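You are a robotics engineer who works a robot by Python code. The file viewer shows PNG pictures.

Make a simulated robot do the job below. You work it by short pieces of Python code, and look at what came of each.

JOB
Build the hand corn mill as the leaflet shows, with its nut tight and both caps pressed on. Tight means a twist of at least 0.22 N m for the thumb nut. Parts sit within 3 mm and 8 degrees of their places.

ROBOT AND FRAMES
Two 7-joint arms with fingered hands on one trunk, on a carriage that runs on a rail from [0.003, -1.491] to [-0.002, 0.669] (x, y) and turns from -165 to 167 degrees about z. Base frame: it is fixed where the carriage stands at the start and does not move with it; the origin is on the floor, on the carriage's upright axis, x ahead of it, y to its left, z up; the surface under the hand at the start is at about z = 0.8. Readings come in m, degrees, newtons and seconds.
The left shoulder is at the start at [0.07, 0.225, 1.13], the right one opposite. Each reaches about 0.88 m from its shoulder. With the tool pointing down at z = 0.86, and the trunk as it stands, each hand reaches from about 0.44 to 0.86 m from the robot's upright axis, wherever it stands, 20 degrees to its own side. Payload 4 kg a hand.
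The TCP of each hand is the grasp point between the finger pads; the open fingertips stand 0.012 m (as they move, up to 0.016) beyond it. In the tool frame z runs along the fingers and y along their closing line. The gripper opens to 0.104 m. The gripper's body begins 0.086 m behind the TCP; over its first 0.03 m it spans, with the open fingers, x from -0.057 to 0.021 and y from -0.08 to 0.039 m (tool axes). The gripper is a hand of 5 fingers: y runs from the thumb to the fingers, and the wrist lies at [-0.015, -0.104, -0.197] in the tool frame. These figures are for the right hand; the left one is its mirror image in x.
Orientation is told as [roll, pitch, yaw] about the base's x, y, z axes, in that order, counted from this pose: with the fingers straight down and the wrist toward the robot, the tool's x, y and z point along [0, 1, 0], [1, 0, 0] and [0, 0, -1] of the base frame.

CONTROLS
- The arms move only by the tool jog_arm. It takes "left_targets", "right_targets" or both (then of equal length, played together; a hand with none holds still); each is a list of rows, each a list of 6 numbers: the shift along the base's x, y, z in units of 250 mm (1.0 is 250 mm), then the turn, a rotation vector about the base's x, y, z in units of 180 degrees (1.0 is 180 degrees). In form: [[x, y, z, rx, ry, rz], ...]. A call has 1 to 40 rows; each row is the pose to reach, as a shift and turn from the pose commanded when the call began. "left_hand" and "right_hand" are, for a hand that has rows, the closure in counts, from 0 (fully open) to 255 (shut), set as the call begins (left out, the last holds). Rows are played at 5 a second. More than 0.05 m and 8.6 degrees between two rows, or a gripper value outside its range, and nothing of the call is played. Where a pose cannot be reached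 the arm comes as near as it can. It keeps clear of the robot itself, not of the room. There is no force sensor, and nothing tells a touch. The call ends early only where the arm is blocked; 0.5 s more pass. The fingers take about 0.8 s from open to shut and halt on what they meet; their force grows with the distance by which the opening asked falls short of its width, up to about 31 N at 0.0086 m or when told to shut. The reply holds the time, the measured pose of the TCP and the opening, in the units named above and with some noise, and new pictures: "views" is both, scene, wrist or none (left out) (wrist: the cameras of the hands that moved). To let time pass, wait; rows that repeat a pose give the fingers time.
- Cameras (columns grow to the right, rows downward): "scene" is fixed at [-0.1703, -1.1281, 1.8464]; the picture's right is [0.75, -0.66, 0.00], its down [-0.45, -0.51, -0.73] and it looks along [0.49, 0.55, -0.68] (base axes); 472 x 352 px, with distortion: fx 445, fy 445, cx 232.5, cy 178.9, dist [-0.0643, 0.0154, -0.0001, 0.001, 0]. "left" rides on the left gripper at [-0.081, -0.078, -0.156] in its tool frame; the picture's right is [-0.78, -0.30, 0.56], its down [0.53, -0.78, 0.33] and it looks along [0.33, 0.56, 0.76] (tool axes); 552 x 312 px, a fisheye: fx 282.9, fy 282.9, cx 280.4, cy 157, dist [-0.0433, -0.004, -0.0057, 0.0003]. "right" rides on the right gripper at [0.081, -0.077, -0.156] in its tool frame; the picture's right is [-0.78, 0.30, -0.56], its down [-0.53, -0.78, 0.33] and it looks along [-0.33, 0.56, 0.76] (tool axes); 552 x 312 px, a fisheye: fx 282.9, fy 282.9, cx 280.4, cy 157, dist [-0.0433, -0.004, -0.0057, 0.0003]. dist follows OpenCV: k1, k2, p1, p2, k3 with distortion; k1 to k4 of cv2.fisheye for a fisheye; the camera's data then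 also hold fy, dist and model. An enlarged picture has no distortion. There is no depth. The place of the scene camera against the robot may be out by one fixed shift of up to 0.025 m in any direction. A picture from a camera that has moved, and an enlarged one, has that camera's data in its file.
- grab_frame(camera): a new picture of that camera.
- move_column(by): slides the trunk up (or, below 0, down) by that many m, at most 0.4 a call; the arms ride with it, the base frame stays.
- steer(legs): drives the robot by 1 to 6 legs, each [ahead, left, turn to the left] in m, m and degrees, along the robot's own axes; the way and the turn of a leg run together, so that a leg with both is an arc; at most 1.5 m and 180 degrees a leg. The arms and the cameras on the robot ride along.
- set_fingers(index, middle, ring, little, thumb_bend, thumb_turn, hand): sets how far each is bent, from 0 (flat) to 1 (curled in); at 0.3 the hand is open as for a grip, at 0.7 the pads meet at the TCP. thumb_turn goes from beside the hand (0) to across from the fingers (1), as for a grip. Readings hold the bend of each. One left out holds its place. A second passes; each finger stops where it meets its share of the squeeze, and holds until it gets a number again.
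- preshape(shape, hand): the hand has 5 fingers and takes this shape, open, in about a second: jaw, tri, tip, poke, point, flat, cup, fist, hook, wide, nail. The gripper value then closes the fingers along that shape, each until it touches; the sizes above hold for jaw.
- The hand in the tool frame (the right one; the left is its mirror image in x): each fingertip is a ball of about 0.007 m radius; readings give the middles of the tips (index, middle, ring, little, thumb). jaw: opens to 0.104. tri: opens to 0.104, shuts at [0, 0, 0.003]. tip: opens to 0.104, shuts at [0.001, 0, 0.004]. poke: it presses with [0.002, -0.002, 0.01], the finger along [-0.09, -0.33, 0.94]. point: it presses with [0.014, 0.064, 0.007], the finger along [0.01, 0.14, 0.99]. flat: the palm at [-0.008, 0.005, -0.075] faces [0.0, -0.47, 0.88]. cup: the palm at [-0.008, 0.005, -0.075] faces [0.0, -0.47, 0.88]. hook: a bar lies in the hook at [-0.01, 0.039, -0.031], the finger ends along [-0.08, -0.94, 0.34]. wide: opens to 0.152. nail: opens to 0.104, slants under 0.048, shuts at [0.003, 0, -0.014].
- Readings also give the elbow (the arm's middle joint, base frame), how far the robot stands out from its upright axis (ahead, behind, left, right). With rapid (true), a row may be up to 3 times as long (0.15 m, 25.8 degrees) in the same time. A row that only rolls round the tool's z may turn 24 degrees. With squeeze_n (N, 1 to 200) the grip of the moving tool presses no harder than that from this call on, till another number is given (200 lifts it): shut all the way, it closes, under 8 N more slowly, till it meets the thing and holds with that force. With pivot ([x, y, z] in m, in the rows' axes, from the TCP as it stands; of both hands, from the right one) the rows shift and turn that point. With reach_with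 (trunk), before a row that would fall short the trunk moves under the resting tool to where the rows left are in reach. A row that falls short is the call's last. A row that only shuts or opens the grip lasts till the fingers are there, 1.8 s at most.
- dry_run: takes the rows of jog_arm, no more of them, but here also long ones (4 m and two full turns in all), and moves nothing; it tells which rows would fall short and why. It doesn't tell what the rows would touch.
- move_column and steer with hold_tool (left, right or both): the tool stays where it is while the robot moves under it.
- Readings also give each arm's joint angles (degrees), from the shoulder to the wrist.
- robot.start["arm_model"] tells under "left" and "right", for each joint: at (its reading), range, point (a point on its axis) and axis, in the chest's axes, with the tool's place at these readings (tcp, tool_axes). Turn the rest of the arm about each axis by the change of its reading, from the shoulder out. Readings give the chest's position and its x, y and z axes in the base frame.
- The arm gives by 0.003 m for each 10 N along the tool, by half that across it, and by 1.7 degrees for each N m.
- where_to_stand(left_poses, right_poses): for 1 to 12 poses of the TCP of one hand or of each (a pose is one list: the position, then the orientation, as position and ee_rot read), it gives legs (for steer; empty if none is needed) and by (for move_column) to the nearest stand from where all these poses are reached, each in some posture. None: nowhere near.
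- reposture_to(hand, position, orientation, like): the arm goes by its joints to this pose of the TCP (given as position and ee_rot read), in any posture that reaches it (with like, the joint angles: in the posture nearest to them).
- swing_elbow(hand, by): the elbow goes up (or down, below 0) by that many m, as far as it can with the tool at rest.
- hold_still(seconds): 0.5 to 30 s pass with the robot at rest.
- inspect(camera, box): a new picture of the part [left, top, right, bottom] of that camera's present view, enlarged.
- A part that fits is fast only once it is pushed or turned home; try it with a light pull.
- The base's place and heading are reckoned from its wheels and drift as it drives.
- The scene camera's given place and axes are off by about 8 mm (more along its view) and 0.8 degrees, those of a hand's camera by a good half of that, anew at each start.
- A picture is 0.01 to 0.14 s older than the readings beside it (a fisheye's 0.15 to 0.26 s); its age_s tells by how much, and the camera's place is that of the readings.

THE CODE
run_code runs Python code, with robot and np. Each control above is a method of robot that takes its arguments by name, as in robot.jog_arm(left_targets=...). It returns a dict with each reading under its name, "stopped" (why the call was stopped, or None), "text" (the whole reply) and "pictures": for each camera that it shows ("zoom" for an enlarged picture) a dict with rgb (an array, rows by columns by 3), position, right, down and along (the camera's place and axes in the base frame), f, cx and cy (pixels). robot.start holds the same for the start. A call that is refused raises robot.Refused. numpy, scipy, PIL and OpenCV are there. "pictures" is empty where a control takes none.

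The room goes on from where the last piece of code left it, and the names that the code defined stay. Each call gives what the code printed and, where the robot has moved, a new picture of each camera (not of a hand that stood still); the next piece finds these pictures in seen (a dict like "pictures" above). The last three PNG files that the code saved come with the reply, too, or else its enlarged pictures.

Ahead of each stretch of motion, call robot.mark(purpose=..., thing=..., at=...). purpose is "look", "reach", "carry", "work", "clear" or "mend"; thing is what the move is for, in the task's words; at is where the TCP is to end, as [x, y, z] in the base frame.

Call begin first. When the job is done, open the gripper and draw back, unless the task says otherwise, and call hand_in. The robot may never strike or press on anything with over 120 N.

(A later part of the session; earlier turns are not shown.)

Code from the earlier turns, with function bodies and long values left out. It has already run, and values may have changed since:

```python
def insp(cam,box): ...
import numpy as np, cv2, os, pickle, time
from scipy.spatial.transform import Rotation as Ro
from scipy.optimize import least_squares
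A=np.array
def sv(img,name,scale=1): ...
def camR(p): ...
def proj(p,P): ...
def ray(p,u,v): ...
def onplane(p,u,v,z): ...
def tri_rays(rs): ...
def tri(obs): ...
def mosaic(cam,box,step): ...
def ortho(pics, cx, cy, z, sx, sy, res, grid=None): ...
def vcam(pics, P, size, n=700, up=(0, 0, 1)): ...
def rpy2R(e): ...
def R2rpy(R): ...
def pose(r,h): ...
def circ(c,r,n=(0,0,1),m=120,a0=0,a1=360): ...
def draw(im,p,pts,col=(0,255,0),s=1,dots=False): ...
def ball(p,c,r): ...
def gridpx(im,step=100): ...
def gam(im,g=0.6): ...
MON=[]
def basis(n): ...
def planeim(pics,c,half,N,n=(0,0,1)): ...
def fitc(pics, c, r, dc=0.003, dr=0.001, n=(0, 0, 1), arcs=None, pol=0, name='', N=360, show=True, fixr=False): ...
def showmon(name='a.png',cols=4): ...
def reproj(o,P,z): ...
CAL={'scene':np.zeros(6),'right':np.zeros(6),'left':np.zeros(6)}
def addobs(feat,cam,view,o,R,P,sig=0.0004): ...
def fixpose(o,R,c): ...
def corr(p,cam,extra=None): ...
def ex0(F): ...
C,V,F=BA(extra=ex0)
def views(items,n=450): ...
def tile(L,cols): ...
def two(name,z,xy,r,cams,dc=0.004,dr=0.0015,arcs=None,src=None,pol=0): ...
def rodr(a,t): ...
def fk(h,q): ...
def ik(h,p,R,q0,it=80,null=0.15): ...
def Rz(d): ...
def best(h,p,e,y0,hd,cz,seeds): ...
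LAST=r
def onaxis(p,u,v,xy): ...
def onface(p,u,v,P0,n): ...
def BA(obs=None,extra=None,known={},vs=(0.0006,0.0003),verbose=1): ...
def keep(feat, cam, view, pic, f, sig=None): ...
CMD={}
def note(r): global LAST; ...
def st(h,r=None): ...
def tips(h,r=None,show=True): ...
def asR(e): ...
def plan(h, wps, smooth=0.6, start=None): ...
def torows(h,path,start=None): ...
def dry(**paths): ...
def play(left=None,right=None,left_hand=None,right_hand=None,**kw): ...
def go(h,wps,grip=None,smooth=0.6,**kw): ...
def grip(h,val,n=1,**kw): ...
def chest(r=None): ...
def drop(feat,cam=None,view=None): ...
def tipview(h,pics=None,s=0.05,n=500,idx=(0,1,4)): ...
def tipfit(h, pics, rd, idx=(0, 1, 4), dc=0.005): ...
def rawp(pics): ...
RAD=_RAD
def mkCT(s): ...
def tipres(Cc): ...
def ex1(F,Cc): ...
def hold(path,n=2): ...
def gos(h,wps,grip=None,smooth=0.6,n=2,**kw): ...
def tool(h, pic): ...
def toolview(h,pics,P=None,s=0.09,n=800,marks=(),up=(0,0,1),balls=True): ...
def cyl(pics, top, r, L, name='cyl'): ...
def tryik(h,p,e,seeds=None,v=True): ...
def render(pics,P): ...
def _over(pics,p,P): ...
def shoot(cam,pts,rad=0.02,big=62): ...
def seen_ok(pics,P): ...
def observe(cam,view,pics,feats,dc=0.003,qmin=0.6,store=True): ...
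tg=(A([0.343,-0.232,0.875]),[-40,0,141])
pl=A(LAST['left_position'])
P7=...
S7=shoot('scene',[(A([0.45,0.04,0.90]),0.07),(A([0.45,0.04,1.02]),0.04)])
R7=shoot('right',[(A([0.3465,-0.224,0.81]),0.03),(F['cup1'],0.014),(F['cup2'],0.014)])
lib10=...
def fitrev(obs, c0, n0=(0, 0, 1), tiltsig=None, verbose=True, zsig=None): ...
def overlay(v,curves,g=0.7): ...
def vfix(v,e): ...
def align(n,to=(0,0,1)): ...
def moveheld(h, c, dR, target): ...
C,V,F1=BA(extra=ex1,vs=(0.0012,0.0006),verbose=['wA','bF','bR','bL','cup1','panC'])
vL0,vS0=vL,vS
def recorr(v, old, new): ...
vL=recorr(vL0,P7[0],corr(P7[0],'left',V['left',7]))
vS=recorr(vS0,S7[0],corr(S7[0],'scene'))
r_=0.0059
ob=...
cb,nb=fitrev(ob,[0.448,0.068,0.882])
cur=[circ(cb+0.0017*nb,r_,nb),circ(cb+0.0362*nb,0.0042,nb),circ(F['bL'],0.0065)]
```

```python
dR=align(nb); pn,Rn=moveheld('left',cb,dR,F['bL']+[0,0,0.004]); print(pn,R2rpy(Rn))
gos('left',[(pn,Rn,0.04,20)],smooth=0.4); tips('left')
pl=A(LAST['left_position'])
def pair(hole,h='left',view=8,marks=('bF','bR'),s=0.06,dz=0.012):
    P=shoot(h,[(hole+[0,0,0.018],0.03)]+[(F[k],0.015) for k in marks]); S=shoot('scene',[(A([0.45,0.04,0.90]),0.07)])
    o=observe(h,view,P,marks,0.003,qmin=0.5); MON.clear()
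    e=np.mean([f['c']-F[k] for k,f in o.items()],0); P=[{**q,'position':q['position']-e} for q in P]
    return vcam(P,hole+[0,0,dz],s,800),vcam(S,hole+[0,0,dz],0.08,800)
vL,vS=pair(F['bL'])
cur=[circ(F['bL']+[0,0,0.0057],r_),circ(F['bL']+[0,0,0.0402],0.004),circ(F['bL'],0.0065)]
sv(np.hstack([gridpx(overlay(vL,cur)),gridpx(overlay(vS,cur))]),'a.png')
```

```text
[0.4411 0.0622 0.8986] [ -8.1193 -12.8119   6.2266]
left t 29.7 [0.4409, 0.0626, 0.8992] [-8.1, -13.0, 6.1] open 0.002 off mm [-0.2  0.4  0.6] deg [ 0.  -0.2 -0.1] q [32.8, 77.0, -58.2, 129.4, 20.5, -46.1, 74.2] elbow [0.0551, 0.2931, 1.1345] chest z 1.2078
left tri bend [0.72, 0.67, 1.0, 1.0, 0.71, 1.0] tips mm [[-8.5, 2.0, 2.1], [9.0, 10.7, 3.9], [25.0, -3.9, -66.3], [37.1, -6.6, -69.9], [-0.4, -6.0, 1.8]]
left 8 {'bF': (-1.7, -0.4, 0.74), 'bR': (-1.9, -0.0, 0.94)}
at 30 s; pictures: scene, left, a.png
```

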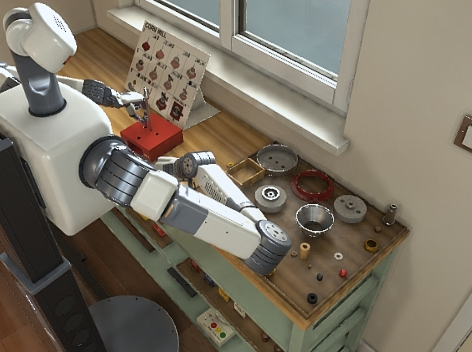

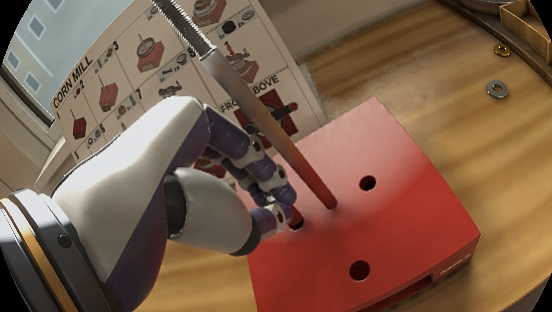

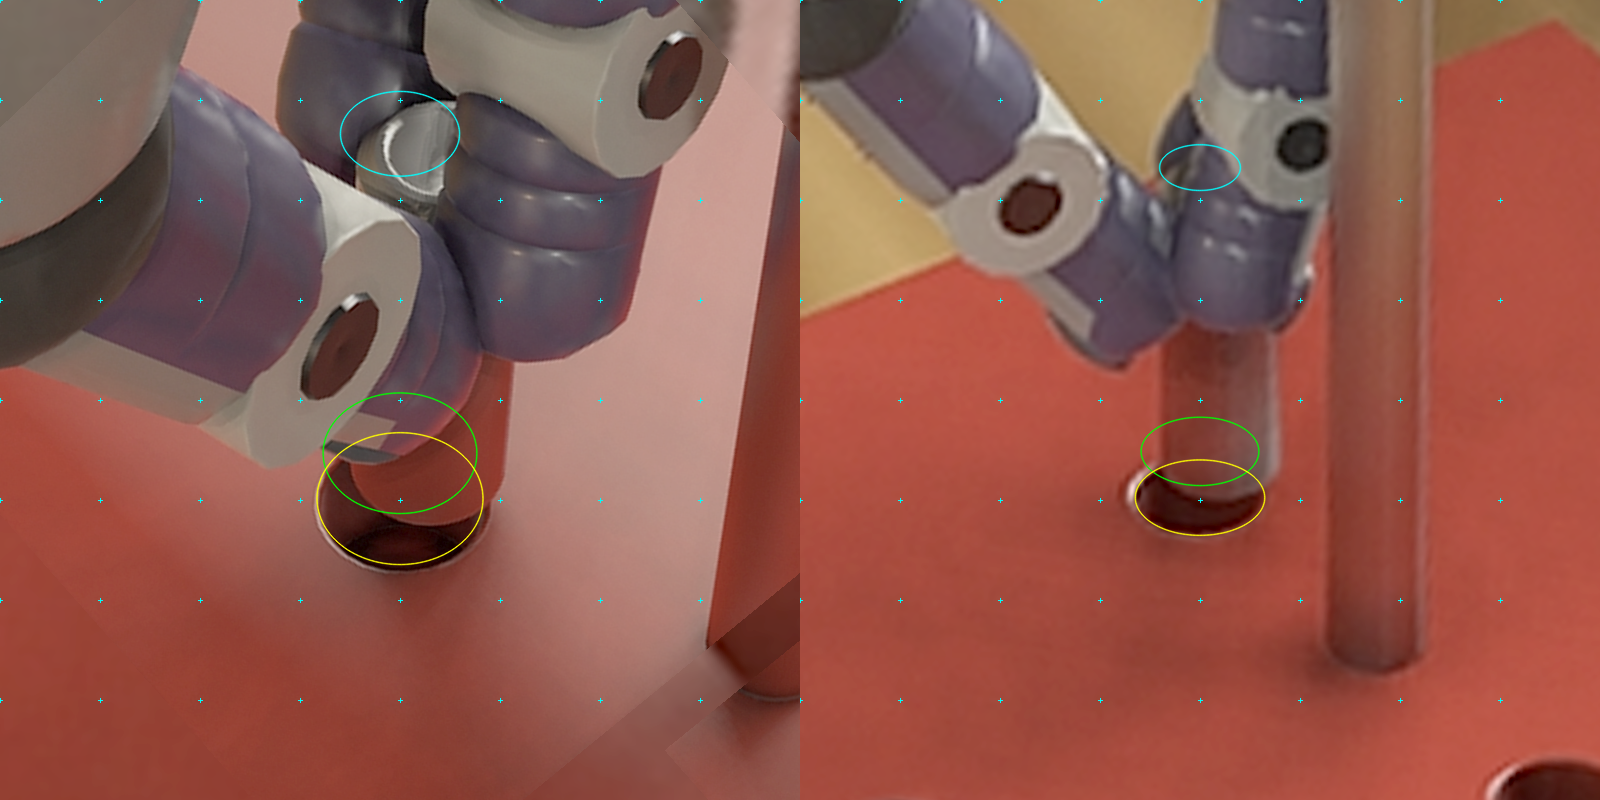

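```python
ob=[('side',vL,513,372,r_,0),('side',vL,505,470,r_,0),('side',vL,351,466,r_,0),('side',vL,357,180,r_,0),('rim',vL,385,513,r_,0.0017),('rim',vL,428,525,r_,0.0017),('rim',vL,475,514,r_,0.0017),('mid',vL,440,147,0,0.0362),
('side',vS,361,350,r_,0),('side',vS,363,462,r_,0),('side',vS,478,345,r_,0),('side',vS,481,465,r_,0),('rim',vS,422,499,r_,0.0017)]
cb,nb=fitrev(ob,F['bL']+[0,0,0.004])
oh=[('rim',vL,315,505,0.0067,0),('rim',vL,490,510,0.0067,0),('rim',vL,402,572,0.0067,0),('rim',vS,329,496,0.0067,0),('rim',vS,466,498,0.0067,0),('rim',vS,398,537,0.0067,0)]
ch,_=fitrev(oh,F['bL'],tiltsig=0.01); print(F['bL'],(cb-ch)*1000)
```

```text
c [0.4472 0.0637 0.8663] n [ 0.003 -0.015  1.   ] tilt 0.9 sd mm [0.26 0.24 0.41] deg [0.6 0.5] res mm [-0.  -0.1  0.2 -0.2  0.1  0.1  0.1  0.1 -0.   0.1  0.  -0.3 -0.2  0.3 -0.2]
c [0.4454 0.0649 0.8639] n [ 0. -0.  1.] tilt 0.0 sd mm [0.29 0.32 0.43] deg [0. 0.] res mm [ 0.2  0.1  0.   0.1  0.2  0.   0.  -0. ]
[0.446  0.0657 0.8633] [ 1.7964 -1.2425  2.373 ]
at 30 s; pictures: none, as the robot has not moved
```

```python
robot.mark(purpose='work',thing='dowel',at=(CMD['left'][0]+[-0.0018,0.00125,-0.015]).tolist())
p0=CMD['left'][0]+[-0.0018,0.00125,0]
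gos('left',[(p0,None,0.006),(p0-[0,0,0.015],None,0.015)],smooth=0.3); tips('left')
vL,vS=pair(F['bL'],view=9)
cur=[circ(F['bL']+[0,0,0.0245],0.004),circ(F['bL'],0.0065)]
sv(np.hstack([gridpx(overlay(vL,cur)),gridpx(overlay(vS,cur))]),'a.png')
```

```text
left t 32.3 [0.4389, 0.0636, 0.8848] [-8.1, -13.0, 6.1] open 0.002 off mm [-0.4  0.1  1.2] deg [ 0.  -0.2 -0.1] q [30.7, 76.5, -58.6, 128.4, 17.1, -44.9, 76.0] elbow [0.0526, 0.2892, 1.1303] chest z 1.2078
left tri bend [0.72, 0.66, 1.0, 1.0, 0.71, 1.0] tips mm [[-8.5, 2.0, 2.1], [8.9, 11.7, 4.1], [25.0, -3.9, -66.3], [37.1, -6.6, -69.9], [0.8, -6.0, 2.1]]
left 9 {'bF': (-1.1, 0.3, 0.72), 'bR': (-0.6, 0.3, 0.93)}
at 32 s; pictures: scene, left, a.png
```

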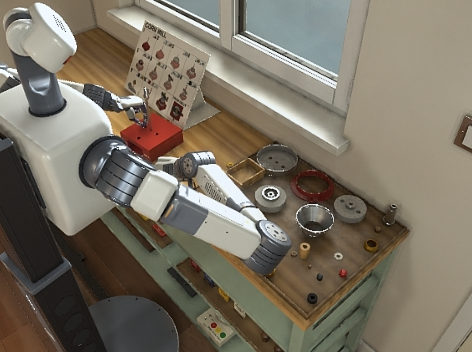

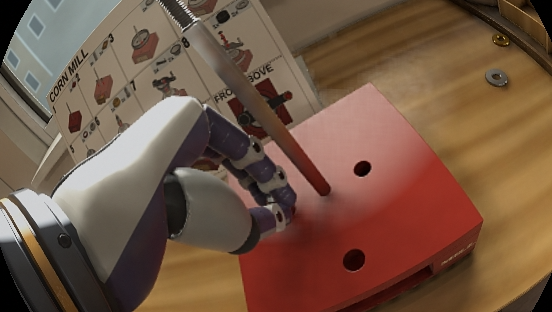

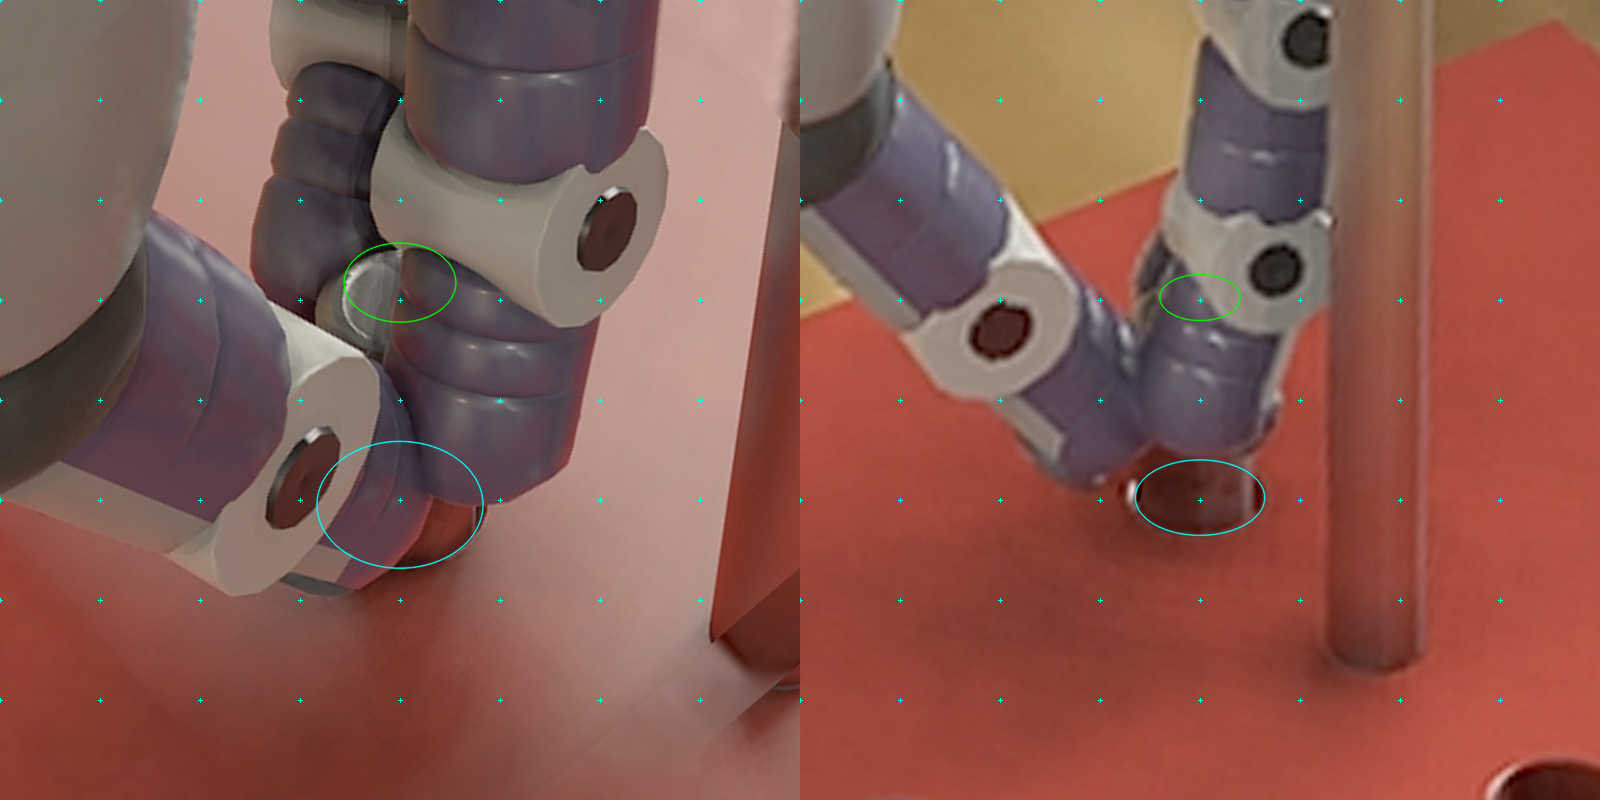

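```python
Pq=shoot('left',[(F['bR'],0.012)])
f=fitc(Pq,F['bR'],0.0065,0.002,0.0003,name='top'); o=f['o']
dirh=(f['c']-o)[:2]; a=np.degrees(np.arctan2(dirh[1],dirh[0]))
for dep in (0.008,0.010,0.012,0.014):
    g=fitc(Pq,f['c']-[0,0,dep],0.0062,0.0015,0,arcs=[(a-50,a+50)],pol=1,name='d%d'%(dep*1000)); print(dep,((g['c']-f['c'])*1000).round(2),g['q'])
showmon('a.png',5)
```

```text
0.008 [ 1.45 -0.7  -8.  ] 0.5
0.01 [ -1.15  -0.12 -10.  ] 0.8823529411764706
0.012 [  0.35   0.01 -12.  ] 0.8235294117647058
0.014 [  1.59   0.57 -14.  ] 0.47058823529411764
at 32 s; pictures: a.png
```

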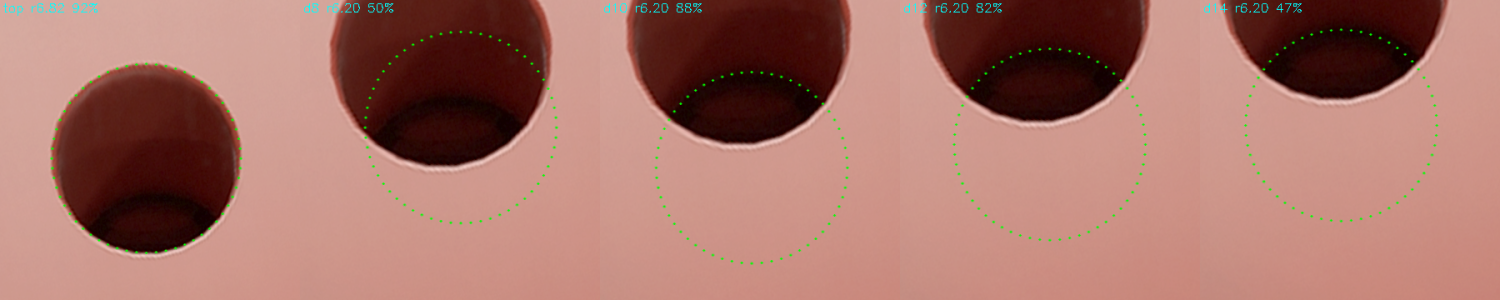

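```python
p0=CMD['left'][0]; tgt=A([0.45,0.115,0.935])
robot.mark(purpose='clear',thing='dowel',at=tgt.tolist())
path=[CMD['left']]*2+hold(plan('left',[(p0+[0,0.003,0.03],None,0.08),(tgt,[-10,-5,0],0.12)]))
play(left=path,left_hand=150)
F['pL']=F['bL']+[0,0,0.0242]
P10=shoot('left',[(F['bL']+[0,0,0.012],0.022),(F['bF'],0.015),(F['bR'],0.015),(F['wA'],0.02)]); S10=shoot('scene',[(A([0.45,0.04,0.90]),0.07)])
_=observe('left',10,P10,['bF','bR','wA'],0.003,qmin=0.5); MON.clear()
R10=shoot('right',[(A([0.3465,-0.224,0.81]),0.03),(F['cup1'],0.014),(A([0.35,-0.26,0.812]),0.025)])
o=observe('right',10,R10,['cup1'],0.004); MON.clear()
vR=vcam(R10,[0.345,-0.235,0.81],0.085,900)
sv(np.hstack([cyl(P10,F['pL'],0.0059,0.0257),cyl(S10,F['pL'],0.0059,0.0257)]),'a.png'); sv(gridpx(gam(vR['rgb'],0.7)),'b.png')
```

```text
left t 35.8 [0.45, 0.115, 0.9367] [-9.9, -5.0, 0.2] open 0.0423 off mm [0.  0.  1.7] deg [0.1 0.  0.2] q [42.6, 82.6, -56.3, 119.9, 60.5, -40.9, 41.0] elbow [0.0432, 0.2984, 1.1725] chest z 1.2078
left 10 {'bF': (-0.7, 0.1, 0.89), 'bR': (-0.8, 0.3, 0.77), 'wA': (-1.2, 1.3, 0.49)}
right 10 {'cup1': (-0.5, -0.3, 1.0)}
at 36 s; pictures: scene, left, a.png, b.png
```

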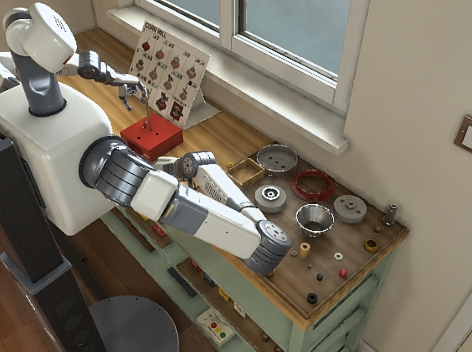

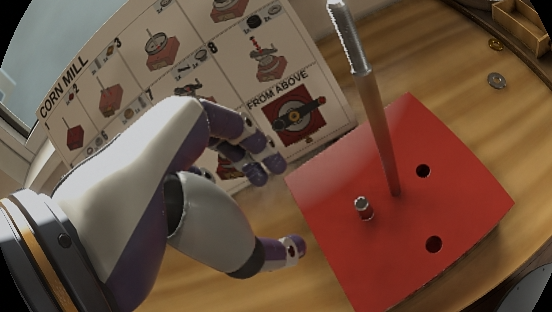

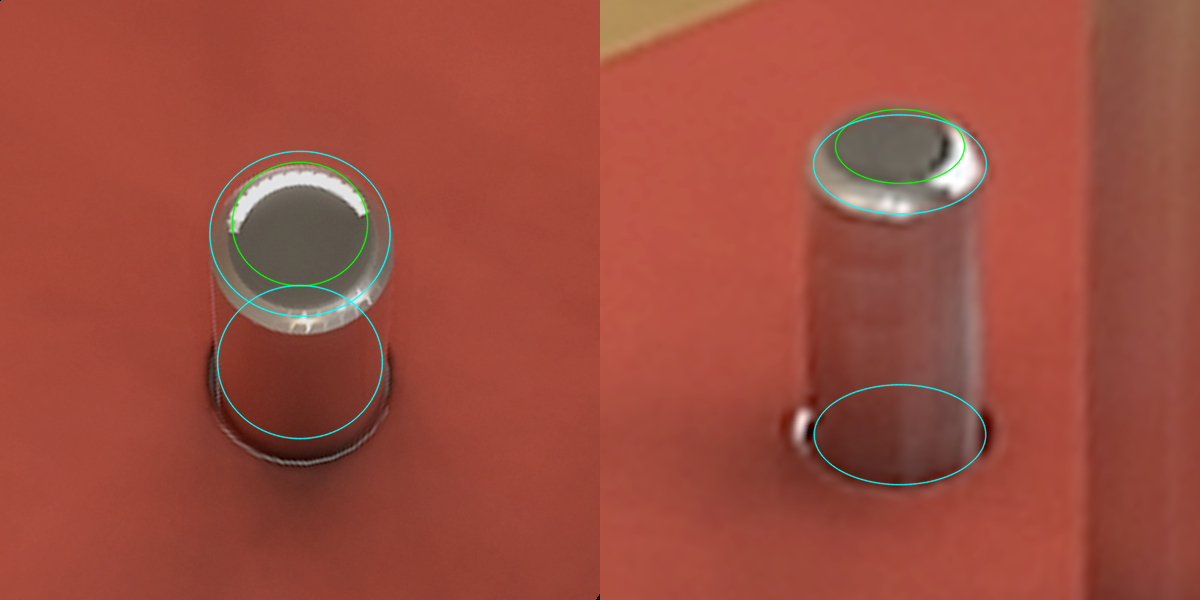

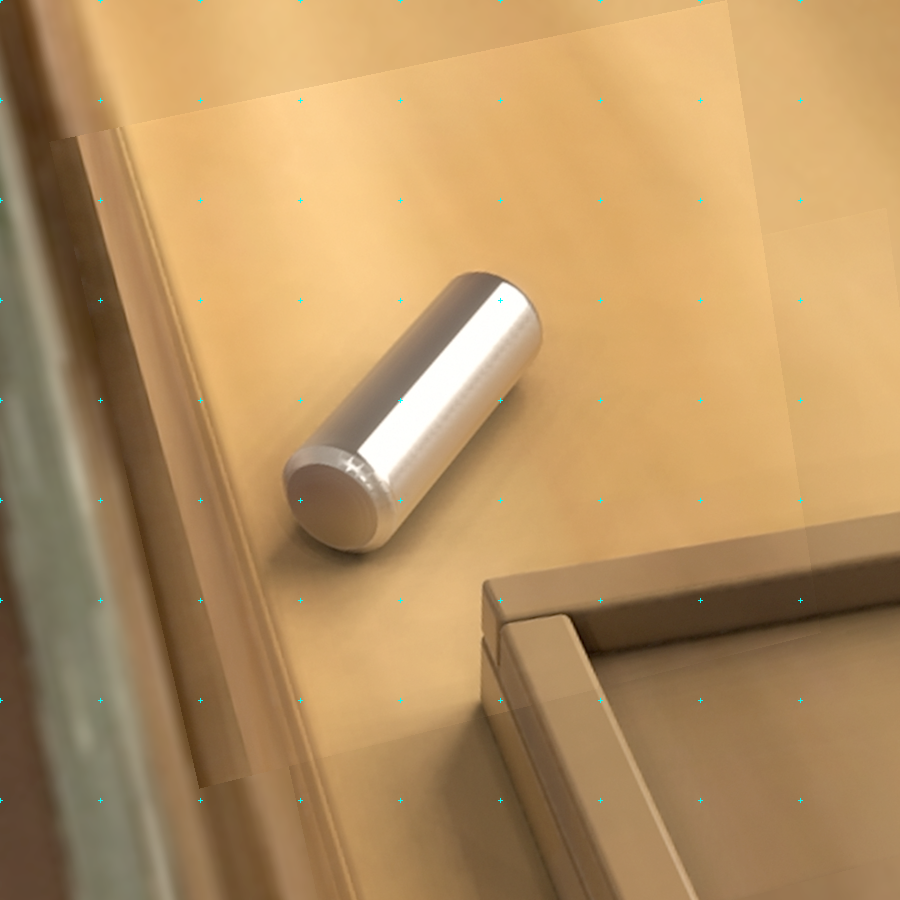

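```python
ZT=F['wA'][2]-0.003; print(ZT)
zc=ZT+0.0059
e0=onplane(vR,332,503,zc); print('near end',e0)
ob=[('mid',vR,332,503,0,0),('side',vR,300,449,r_,0),('side',vR,450,283,r_,0),('side',vR,390,534,r_,0),('side',vR,535,362,r_,0),('rim',vR,515,285,r_,0.0332),('rim',vR,535,308,r_,0.0332)]
cp,npn=fitrev(ob,e0,[0.63,0.78,0],zsig=0.0003)
print('axis deg',np.degrees(np.arctan2(npn[1],npn[0])))
b=onplane(vR,481,705,ZT); print('tray corner',b,onaxis(vR,484,582,b[:2]))
sv(overlay(vR,[circ(cp,0.0043,npn),circ(cp+0.0016*npn,r_,npn),circ(cp+0.0332*npn,r_,npn)]),'a.png')
p,R=tool('right',R10[0]); print(p,R2rpy(R),CMD['right'][0])
```

```text
0.8029013388461466
near end [ 0.3328 -0.2388  0.8088]
c [ 0.3329 -0.2389  0.8088] n [0.664 0.747 0.016] tilt 89.1 sd mm [0.21 0.47 0.3 ] deg [0.5 0.6] res mm [ 0.1  0.   0.1 -0.2  0.  -0.   0.   0.  -0.1 -0. ]
axis deg 48.35001384210261
tray corner [ 0.3407 -0.2625  0.8029] [ 0.3408 -0.2625  0.8167]
[ 0.3403 -0.2313  0.8757] [-39.8207  -0.0714 141.0352] [ 0.343 -0.232  0.875]
at 36 s; pictures: a.png
```

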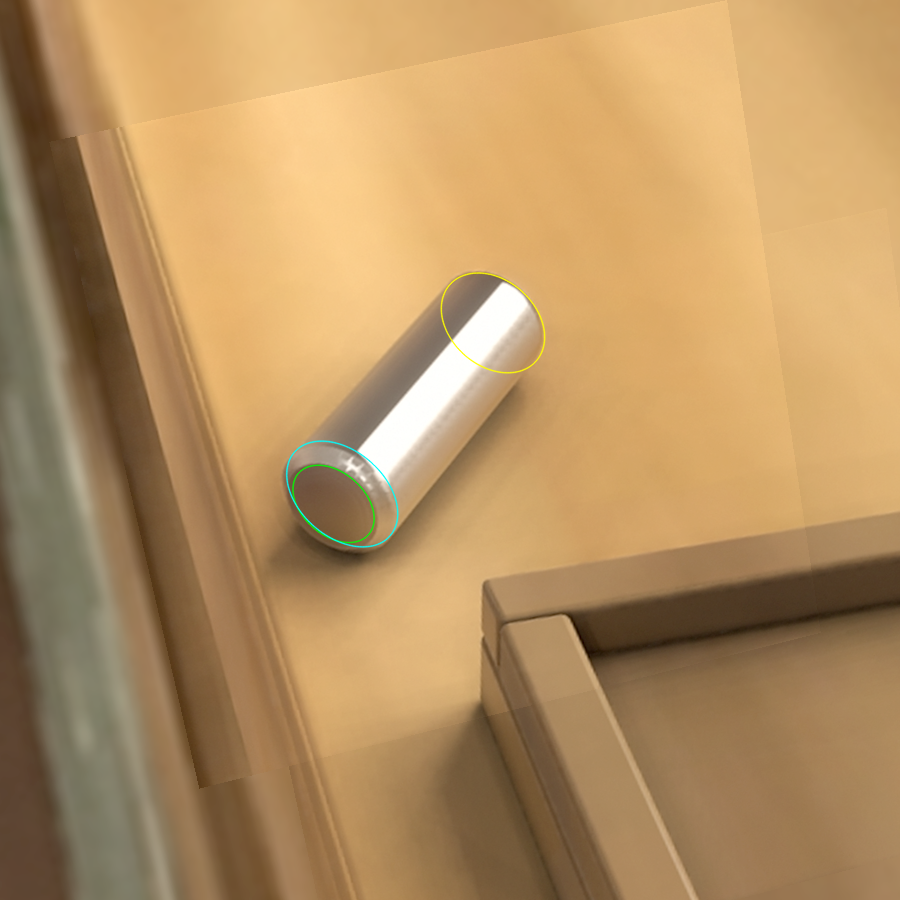

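```python
ax=A([np.cos(np.radians(49.5)),np.sin(np.radians(49.5)),0]); Rg=rpy2R([-40,0,139.5])
eR=0.7*(p-CMD['right'][0])
gp=cp+0.011*ax; pg=gp-0.003*Rg[:,2]; pg[2]=ZT+0.0098; pg=pg-eR; print(pg)
robot.mark(purpose='mend',thing='fallen dowel',at=pg.tolist())
gos('right',[(pg+[0,0,0.025],Rg,0.06),(pg,Rg,0.04)],grip=185); tips('right')
R11=shoot('right',[(gp,0.035)])
p,R=tool('right',R11[0]); print(p,R2rpy(R))
sv(toolview('right',R11,s=0.075,marks=[circ(cp,0.0043,ax),circ(cp+0.0332*ax,r_,ax)]),'a.png')
```

```text
[ 0.3406 -0.2325  0.8122]
right t 38.2 [0.3398, -0.2316, 0.8118] [-39.9, 0.0, 139.4] open 0.0287 off mm [-0.8  0.9 -0.4] deg [-0.1  0.1 -0.1] q [34.6, 46.6, -75.2, 122.5, 69.1, -38.4, -85.7] elbow [0.2743, -0.6999, 1.0048] chest z 1.2078
right tip bend [0.59, 0.93, 0.95, 0.96, 0.59, 1.0] tips mm [[-0.1, 20.9, 4.7], [-8.9, -4.5, -47.3], [-25.0, -6.7, -54.4], [-38.0, -8.8, -61.9], [-1.3, -22.0, 3.0]]
[ 0.3407 -0.2323  0.811 ] [-39.9006   0.0993 139.4297]
at 38 s; pictures: scene, right, a.png
```

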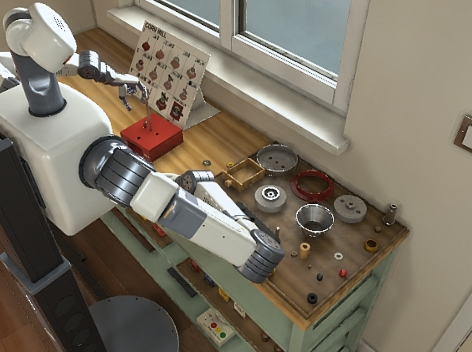

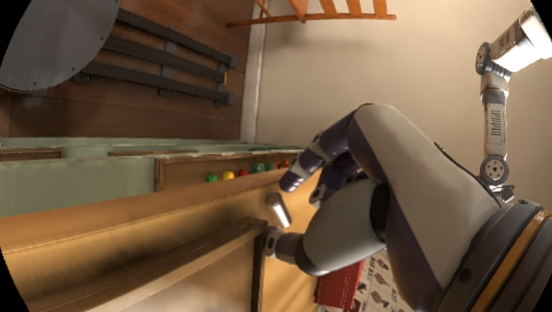

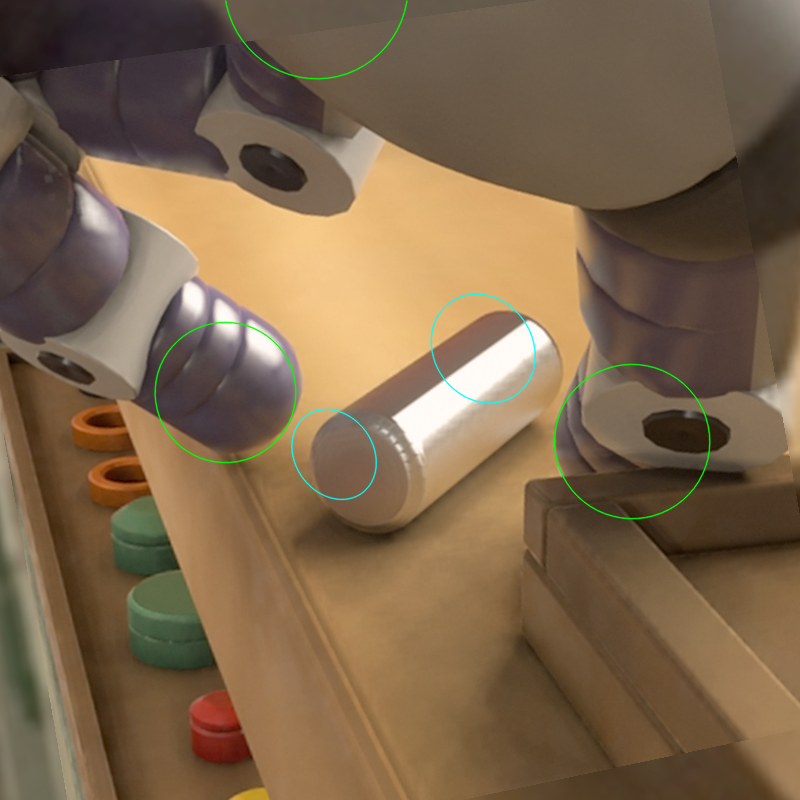

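```python
p0=CMD['right'][0]
play(right=[(p0-[0,0,0.0009],Rg)]*2+[(p0-[0,0,0.0009],Rg)]*1,right_hand=255,squeeze_n=10); tips('right')
R12=shoot('right',[(gp,0.035)])
sv(toolview('right',R12,s=0.075,marks=[circ(cp,0.0043,ax),circ(cp+0.0332*ax,r_,ax)]),'a.png')
```

```text
right t 40.0 [0.3392, -0.2322, 0.8112] [-40.2, -0.1, 139.3] open 0.0074 off mm [-1.4  0.3 -0.1] deg [ 0.2 -0.1 -0.2] q [34.5, 46.5, -75.1, 122.5, 69.1, -38.3, -85.7] elbow [0.2743, -0.6999, 1.0048] chest z 1.2078
right tip bend [0.67, 0.96, 0.98, 0.99, 0.67, 1.0] tips mm [[2.1, 10.3, 4.8], [-8.7, -3.5, -51.6], [-25.3, -7.4, -60.4], [-36.3, -7.9, -65.9], [0.3, -10.6, 3.2]]
at 40 s; pictures: scene, right, a.png
```

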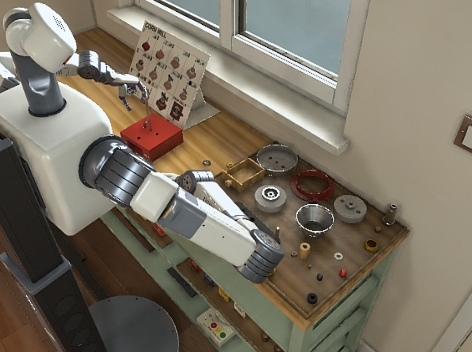

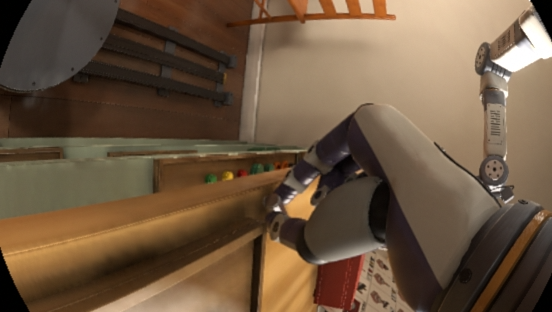

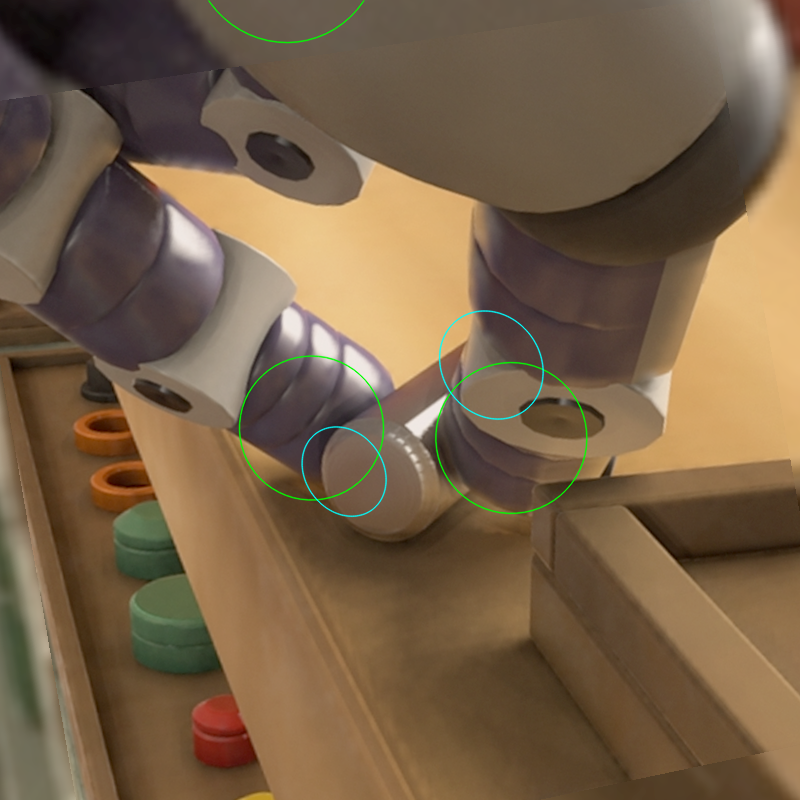

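```python
p0=CMD['right'][0]; Rp=rpy2R([50,0,30])
cb_t=Rg.T@(cp+0.0348*ax-p0-eR+[0,0,0.0]); print('bottom in tool',cb_t)
ph=F['bR']+[0,0,0.014]-Rp@cb_t; print(ph)
robot.mark(purpose='carry',thing='dowel',at=(ph-[0,0,0.022]).tolist())
path=hold(plan('right',[(p0+[0.003,0.004,0.018],None,0.04),([0.375,-0.205,0.875],None,0.12),([0.42,-0.13,0.93],[10,0,85],0.2),(ph+[0,-0.04,0.022],Rp,0.15),(ph,Rp,0.06)]),3)
if dry(right=path):
    play(right=path); tips('right')
```

```text
bottom in tool [-0.0178 -0.      0.0188]
[0.4555 0.0013 0.9033]
dry right 34 every row is in reach
right t 46.9 [0.4571, 0.0016, 0.9031] [49.8, -0.2, 30.1] open 0.0047 off mm [ 1.6  0.3 -0.2] deg [-0.1 -0.3  0.1] q [34.9, 3.6, -52.9, 90.3, 42.9, -50.1, 49.5] elbow [0.3041, -0.4661, 0.9374] chest z 1.2093
right tip bend [0.67, 0.99, 1.0, 1.0, 0.68, 1.0] tips mm [[1.4, 10.2, 4.4], [-7.6, -2.8, -56.3], [-24.7, -4.3, -63.4], [-36.5, -5.7, -68.0], [-1.3, -10.8, 3.9]]
at 47 s; pictures: scene, right
```

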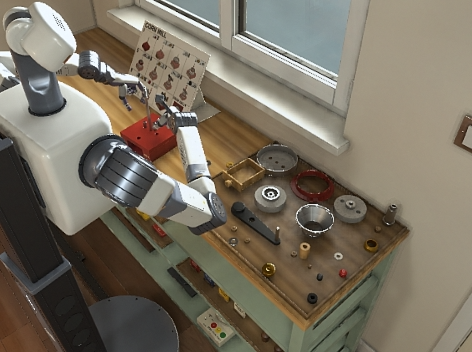

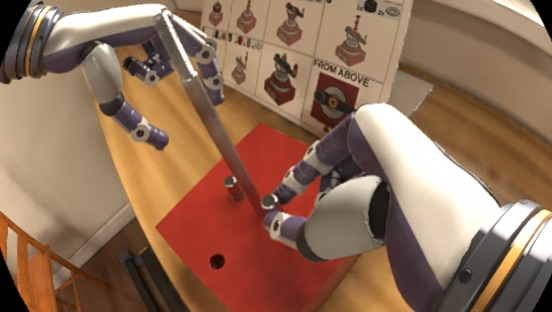

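```python
RAD['pL']=0.0044; RAD['top']=0.0027; F['top']=A([0.4500,0.0348,1.041])
hp=F['bR']+[0,0,0.025]
L13=shoot('left',[(hp,0.03),(F['bF'],0.015),(F['pL'],0.012),(F['top'],0.008)]); R13=shoot('right',[(hp+[0,0,0.01],0.03),(F['bF'],0.015),(F['pL'],0.012),(F['top'],0.008)]); S13=shoot('scene',[(A([0.45,0.02,0.89]),0.06),(F['top'],0.02)])
_=observe('left',13,L13,['bF','bR','pL','top'],0.003,qmin=0.45);_=observe('right',13,R13,['bF','pL','top'],0.004,qmin=0.45); _=observe('scene',0,S13,['pL','top'],0.002,qmin=0.3); showmon('b.png',5)
vL=vcam(L13,hp,0.07,700); vR=vcam(R13,hp+[0,0,0.01],0.06,700); vS=vcam(S13,hp,0.08,700)
sv(np.hstack([gridpx(gam(x['rgb'],0.7)) for x in (vL,vR,vS)]),'a.png')
```

```text
left 13 {'bF': (-0.7, 0.3, 0.9), 'bR': (-1.1, 0.4, 0.58), 'pL': (-1.9, -0.2, 0.6)}
right 13 {'bF': (-0.7, -1.4, 0.78), 'pL': (-1.6, -1.9, 0.75), 'top': (1.4, 0.3, 0.31)}
scene 0 {'pL': (-0.8, 0.2, 0.46), 'top': (0.3, 0.8, 0.4)}
at 47 s; pictures: b.png
```

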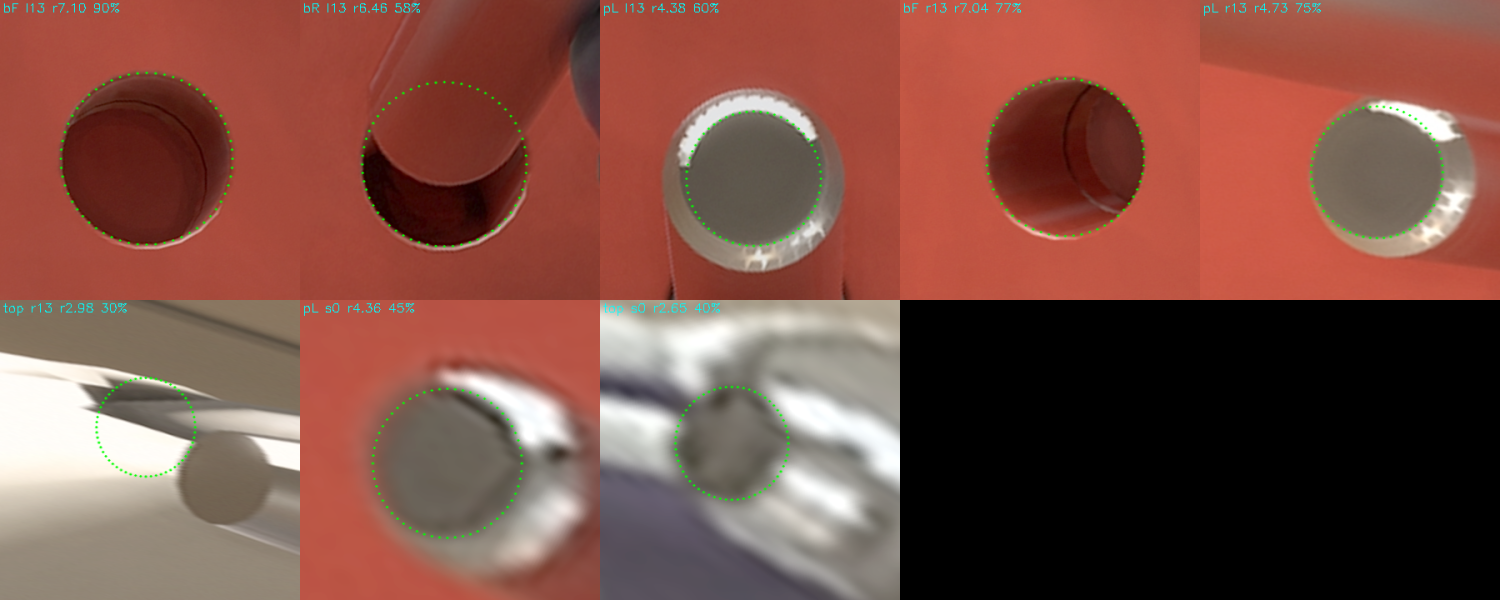

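```python
f=fitc(R13,F['top']+[-0.0016,-0.0045,0],0.0027,0.002,0.0003,name='top'); keep('top','right',13,R13[0],f); MON.clear(); drop('pL','scene')
C,V,F1=BA(extra=ex1,vs=(0.0012,0.0007),verbose=['wA','bF','bR','bL','pL','top','cup1','panC']); CAL.update(C); F.update(F1)
L13=corr(L13,'left',V['left',13]); R13=corr(R13,'right',V['right',13]); S13=corr(S13,'scene')
vL=vcam(L13,hp,0.066,660); vR=vcam(R13,hp+[0,0,0.01],0.066,660); vS=vcam(S13,hp,0.066,660)
sv(np.hstack([gridpx(overlay(x,[circ(F['bR'],0.0065)])) for x in (vL,vR,vS)]),'a.png')
```

```text
scene rot deg [-0.08 -0.47 -0.23] t mm [-2.5 14.9 11.4] sd [0.1  0.08 0.08] [2.  2.4 1.8]
right rot deg [-0.11 -0.07 -0.7 ] t mm [-2.1  1.6 -0.7] sd [0.1  0.09 0.07] [0.6 0.6 0.7]
left rot deg [0.18 0.09 0.21] t mm [3.  4.5 2.5] sd [0.09 0.09 0.07] [0.5 0.6 0.7]
stand [-0.0002  0.0001 -0.0008]
wA [ 0.5289 -0.1827  0.8054] sd [0.5 0.5 0.8] s0:0.1 r0:0.1 l0:0.0 l3:0.1 r3:0.1 l4:0.1 l7:0.0
panC [ 0.7075 -0.3486  0.8124] sd [0.8 0.6 0.9] s0:0.1 r0:0.1 l0:0.1 l3:0.0 r3:0.1
cup1 [ 0.3962 -0.3102  0.816 ] sd [0.5 0.5 0.7] s0:0.0 r0:0.1 l0:0.0 l3:0.1 r3:0.1 l4:0.1 r7:0.0 r10:0.0
bF [0.3918 0.027  0.8627] sd [0.5 0.6 0.7] r0:0.2 l0:0.1 l7:0.1 s0:0.1 l8:0.1 l9:0.0 l10:0.0 l13:0.1 r13:0.0
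bR [0.4535 0.0039 0.8627] sd [0.5 0.6 0.7] r0:0.0 l0:0.0 l7:0.1 s0:0.0 l8:0.1 l10:0.0 l13:0.0
bL [0.4455 0.0657 0.8624] sd [0.6 0.6 0.9] r0:0.1 l7:0.0 s0:0.1
pL [0.4448 0.0653 0.8866] sd [0.6 0.6 0.8] l13:0.0 r13:0.0
top [0.4494 0.0354 1.0402] sd [0.7 1.3 0.8] s0:0.1 r13:0.0
views {'r0': (0.06, 0.6), 'l0': (0.06, 0.1), 'l3': (0.09, 0.7), 'r3': (0.07, 0.7), 'l4': (0.09, 0.6), 'l5': (0.05, 0.3), 'l7': (0.05, 1.0), 'r7': (0.01, 0.2), 'l8': (0.03, 0.8), 'l9': (0.01, 0.5), 'l10': (0.0, 0.0), 'r10': (0.01, 0.2), 'l13': (0.01, 0.6), 'r13': (0.01, 0.4)}
cost 24.1 n 106
at 47 s; pictures: a.png
```

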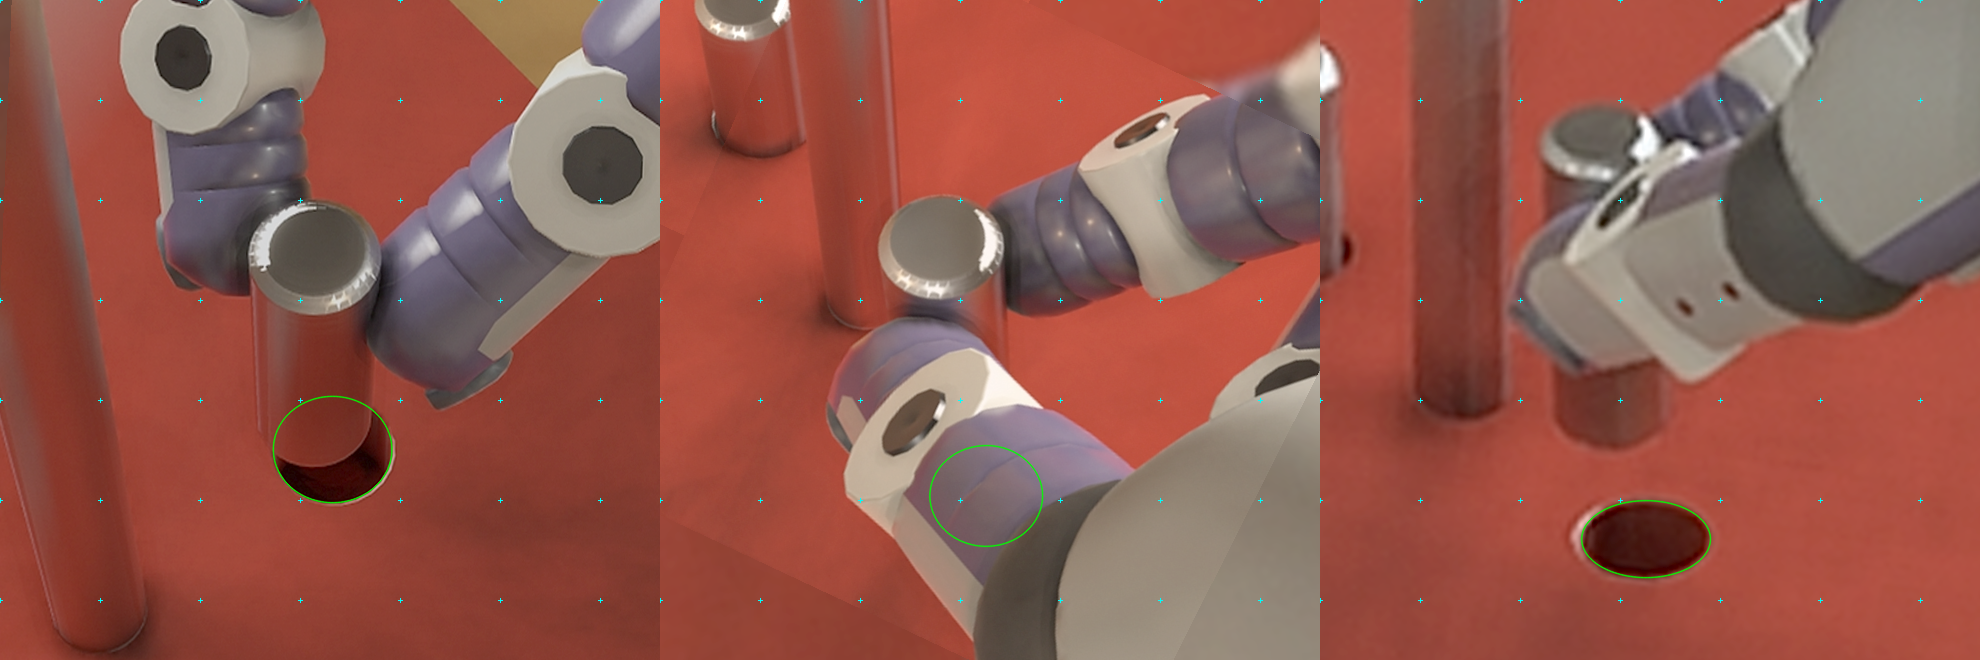

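```python
Lp=0.0348
ob=[('mid',vL,316,250,0,Lp),('mid',vR,282,240,0,Lp),('mid',vS,277,130,0,Lp),('rim',vL,316,466,r_,0.0016),('rim',vL,280,454,r_,0.0016),('rim',vL,355,450,r_,0.0016),('side',vL,257,415,r_,0),('side',vL,373,385,r_,0),
('side',vS,234,400,r_,0),('side',vS,352,400,r_,0),('rim',vS,293,447,r_,0.0016)]
cb,nb=fitrev(ob,F['bR']+[0,0,0.012])
oh=[('rim',vL,273,450,0.0067,0),('rim',vL,395,452,0.0067,0),('rim',vL,334,506,0.0067,0),('rim',vS,254,538,0.0067,0),('rim',vS,391,540,0.0067,0),('rim',vS,324,579,0.0067,0),('rim',vS,324,499,0.0067,0)]
ch,_=fitrev(oh,F['bR'],tiltsig=0.01); print(F['bR'],(cb-ch)*1000)
sv(np.hstack([overlay(x,[circ(cb+0.0016*nb,r_,nb),circ(cb+Lp*nb,0.0044,nb),circ(ch,0.0067)]) for x in (vL,vR,vS)]),'a.png')
```

```text
c [0.4515 0.0071 0.8764] n [-0.029  0.011  1.   ] tilt 1.8 sd mm [0.16 0.16 0.31] deg [0.4 0.5] res mm [-0.2 -0.2 -0.1 -0.   0.   0.   0.6 -0.1  0.3  0.2  0.1  0.1  0.1 -0.  -0.1  0.2  0.7]
c [0.4531 0.0039 0.8628] n [-0. -0.  1.] tilt 0.0 sd mm [0.17 0.14 0.2 ] deg [0. 0.] res mm [-0.  -0.  -0.   0.2  0.2  0.   0.  -0.  -0. ]
[0.4535 0.0039 0.8627] [-1.636   3.2868 13.6542]
at 47 s; pictures: a.png
```

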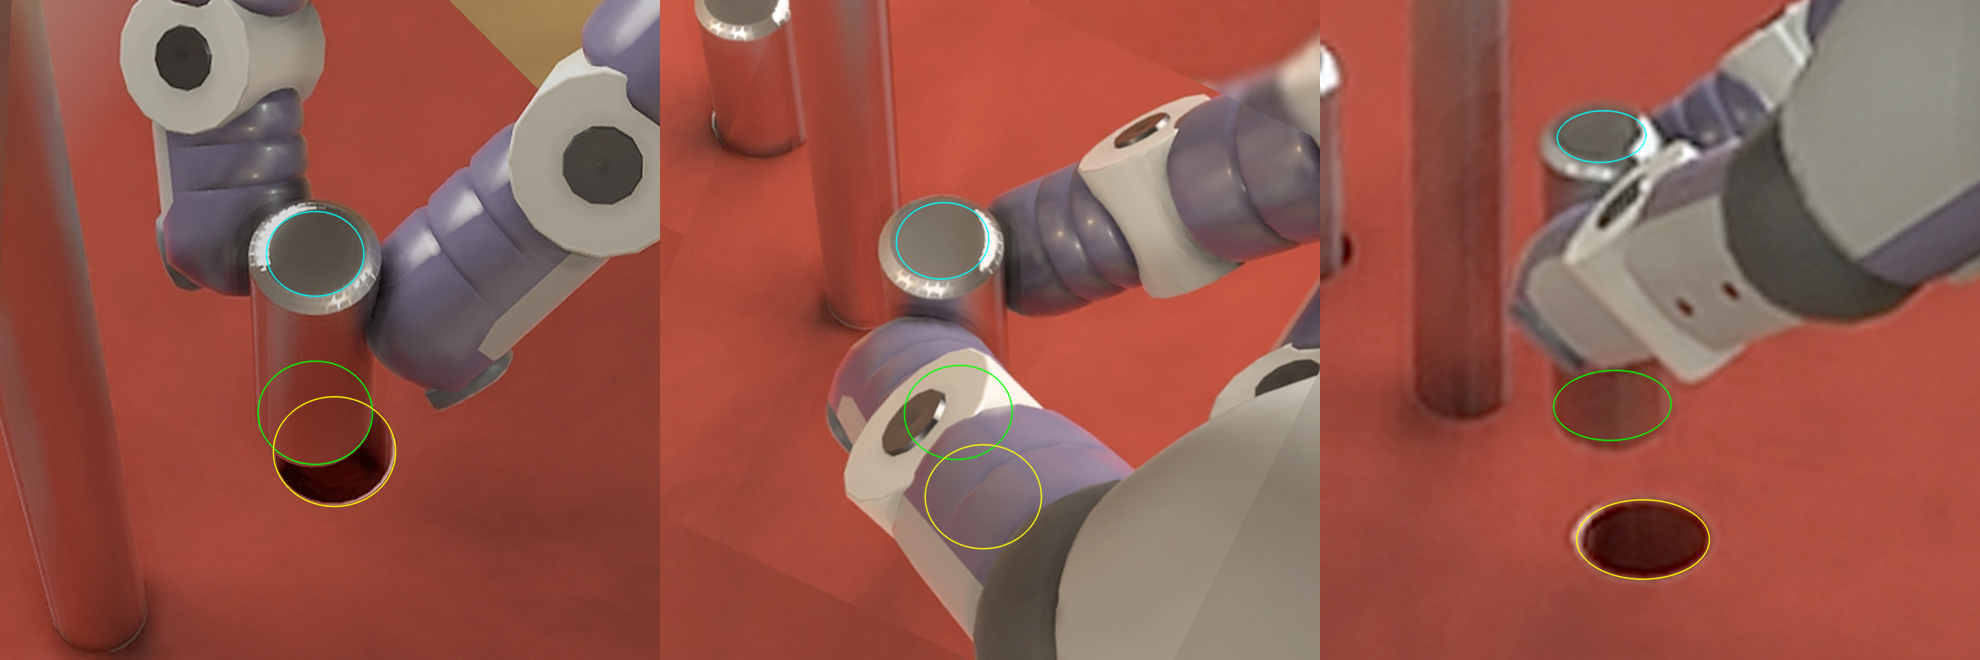

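```python
dR=align(nb); pn,Rn=moveheld('right',cb,dR,ch+[0,0,0.0045]); print(pn,R2rpy(Rn))
robot.mark(purpose='work',thing='dowel',at=(pn-[0,0,0.0125]).tolist())
gos('right',[(pn,Rn,0.02),(pn-[0,0,0.0125],None,0.015)],smooth=0.3); tips('right')
def look3(P,s=0.066,rad=0.03,curves=(),cams=('left','right','scene'),n=660,name='a.png',grid=True):
    out=[]; vs={}
    for c_ in cams:
        pics=shoot(c_,[(P,rad if c_!='scene' else max(rad,0.05))]); vs[c_]=vcam(pics,P,s,n); im=overlay(vs[c_],curves); out.append(gridpx(im) if grid else im)
    sv(np.hstack(out),name); return vs
vv=look3(F['bR']+[0,0,0.015],curves=[circ(F['bR'],0.0065)])
```

```text
[ 0.4579 -0.0022  0.8939] [51.3752  1.1441 30.0137]
right t 49.2 [0.4587, -0.0017, 0.8818] [51.2, 0.9, 30.0] open 0.0047 off mm [0.8 0.5 0.4] deg [-0.  -0.3 -0. ] q [33.5, 4.2, -52.9, 87.7, 45.8, -47.0, 46.5] elbow [0.2982, -0.4686, 0.9316] chest z 1.2094
right tip bend [0.67, 0.99, 1.0, 1.0, 0.68, 1.0] tips mm [[1.4, 10.2, 4.4], [-7.6, -2.8, -56.3], [-24.7, -4.3, -63.4], [-36.5, -5.7, -68.0], [1.1, -11.1, 2.9]]
at 49 s; pictures: scene, right, a.png
```

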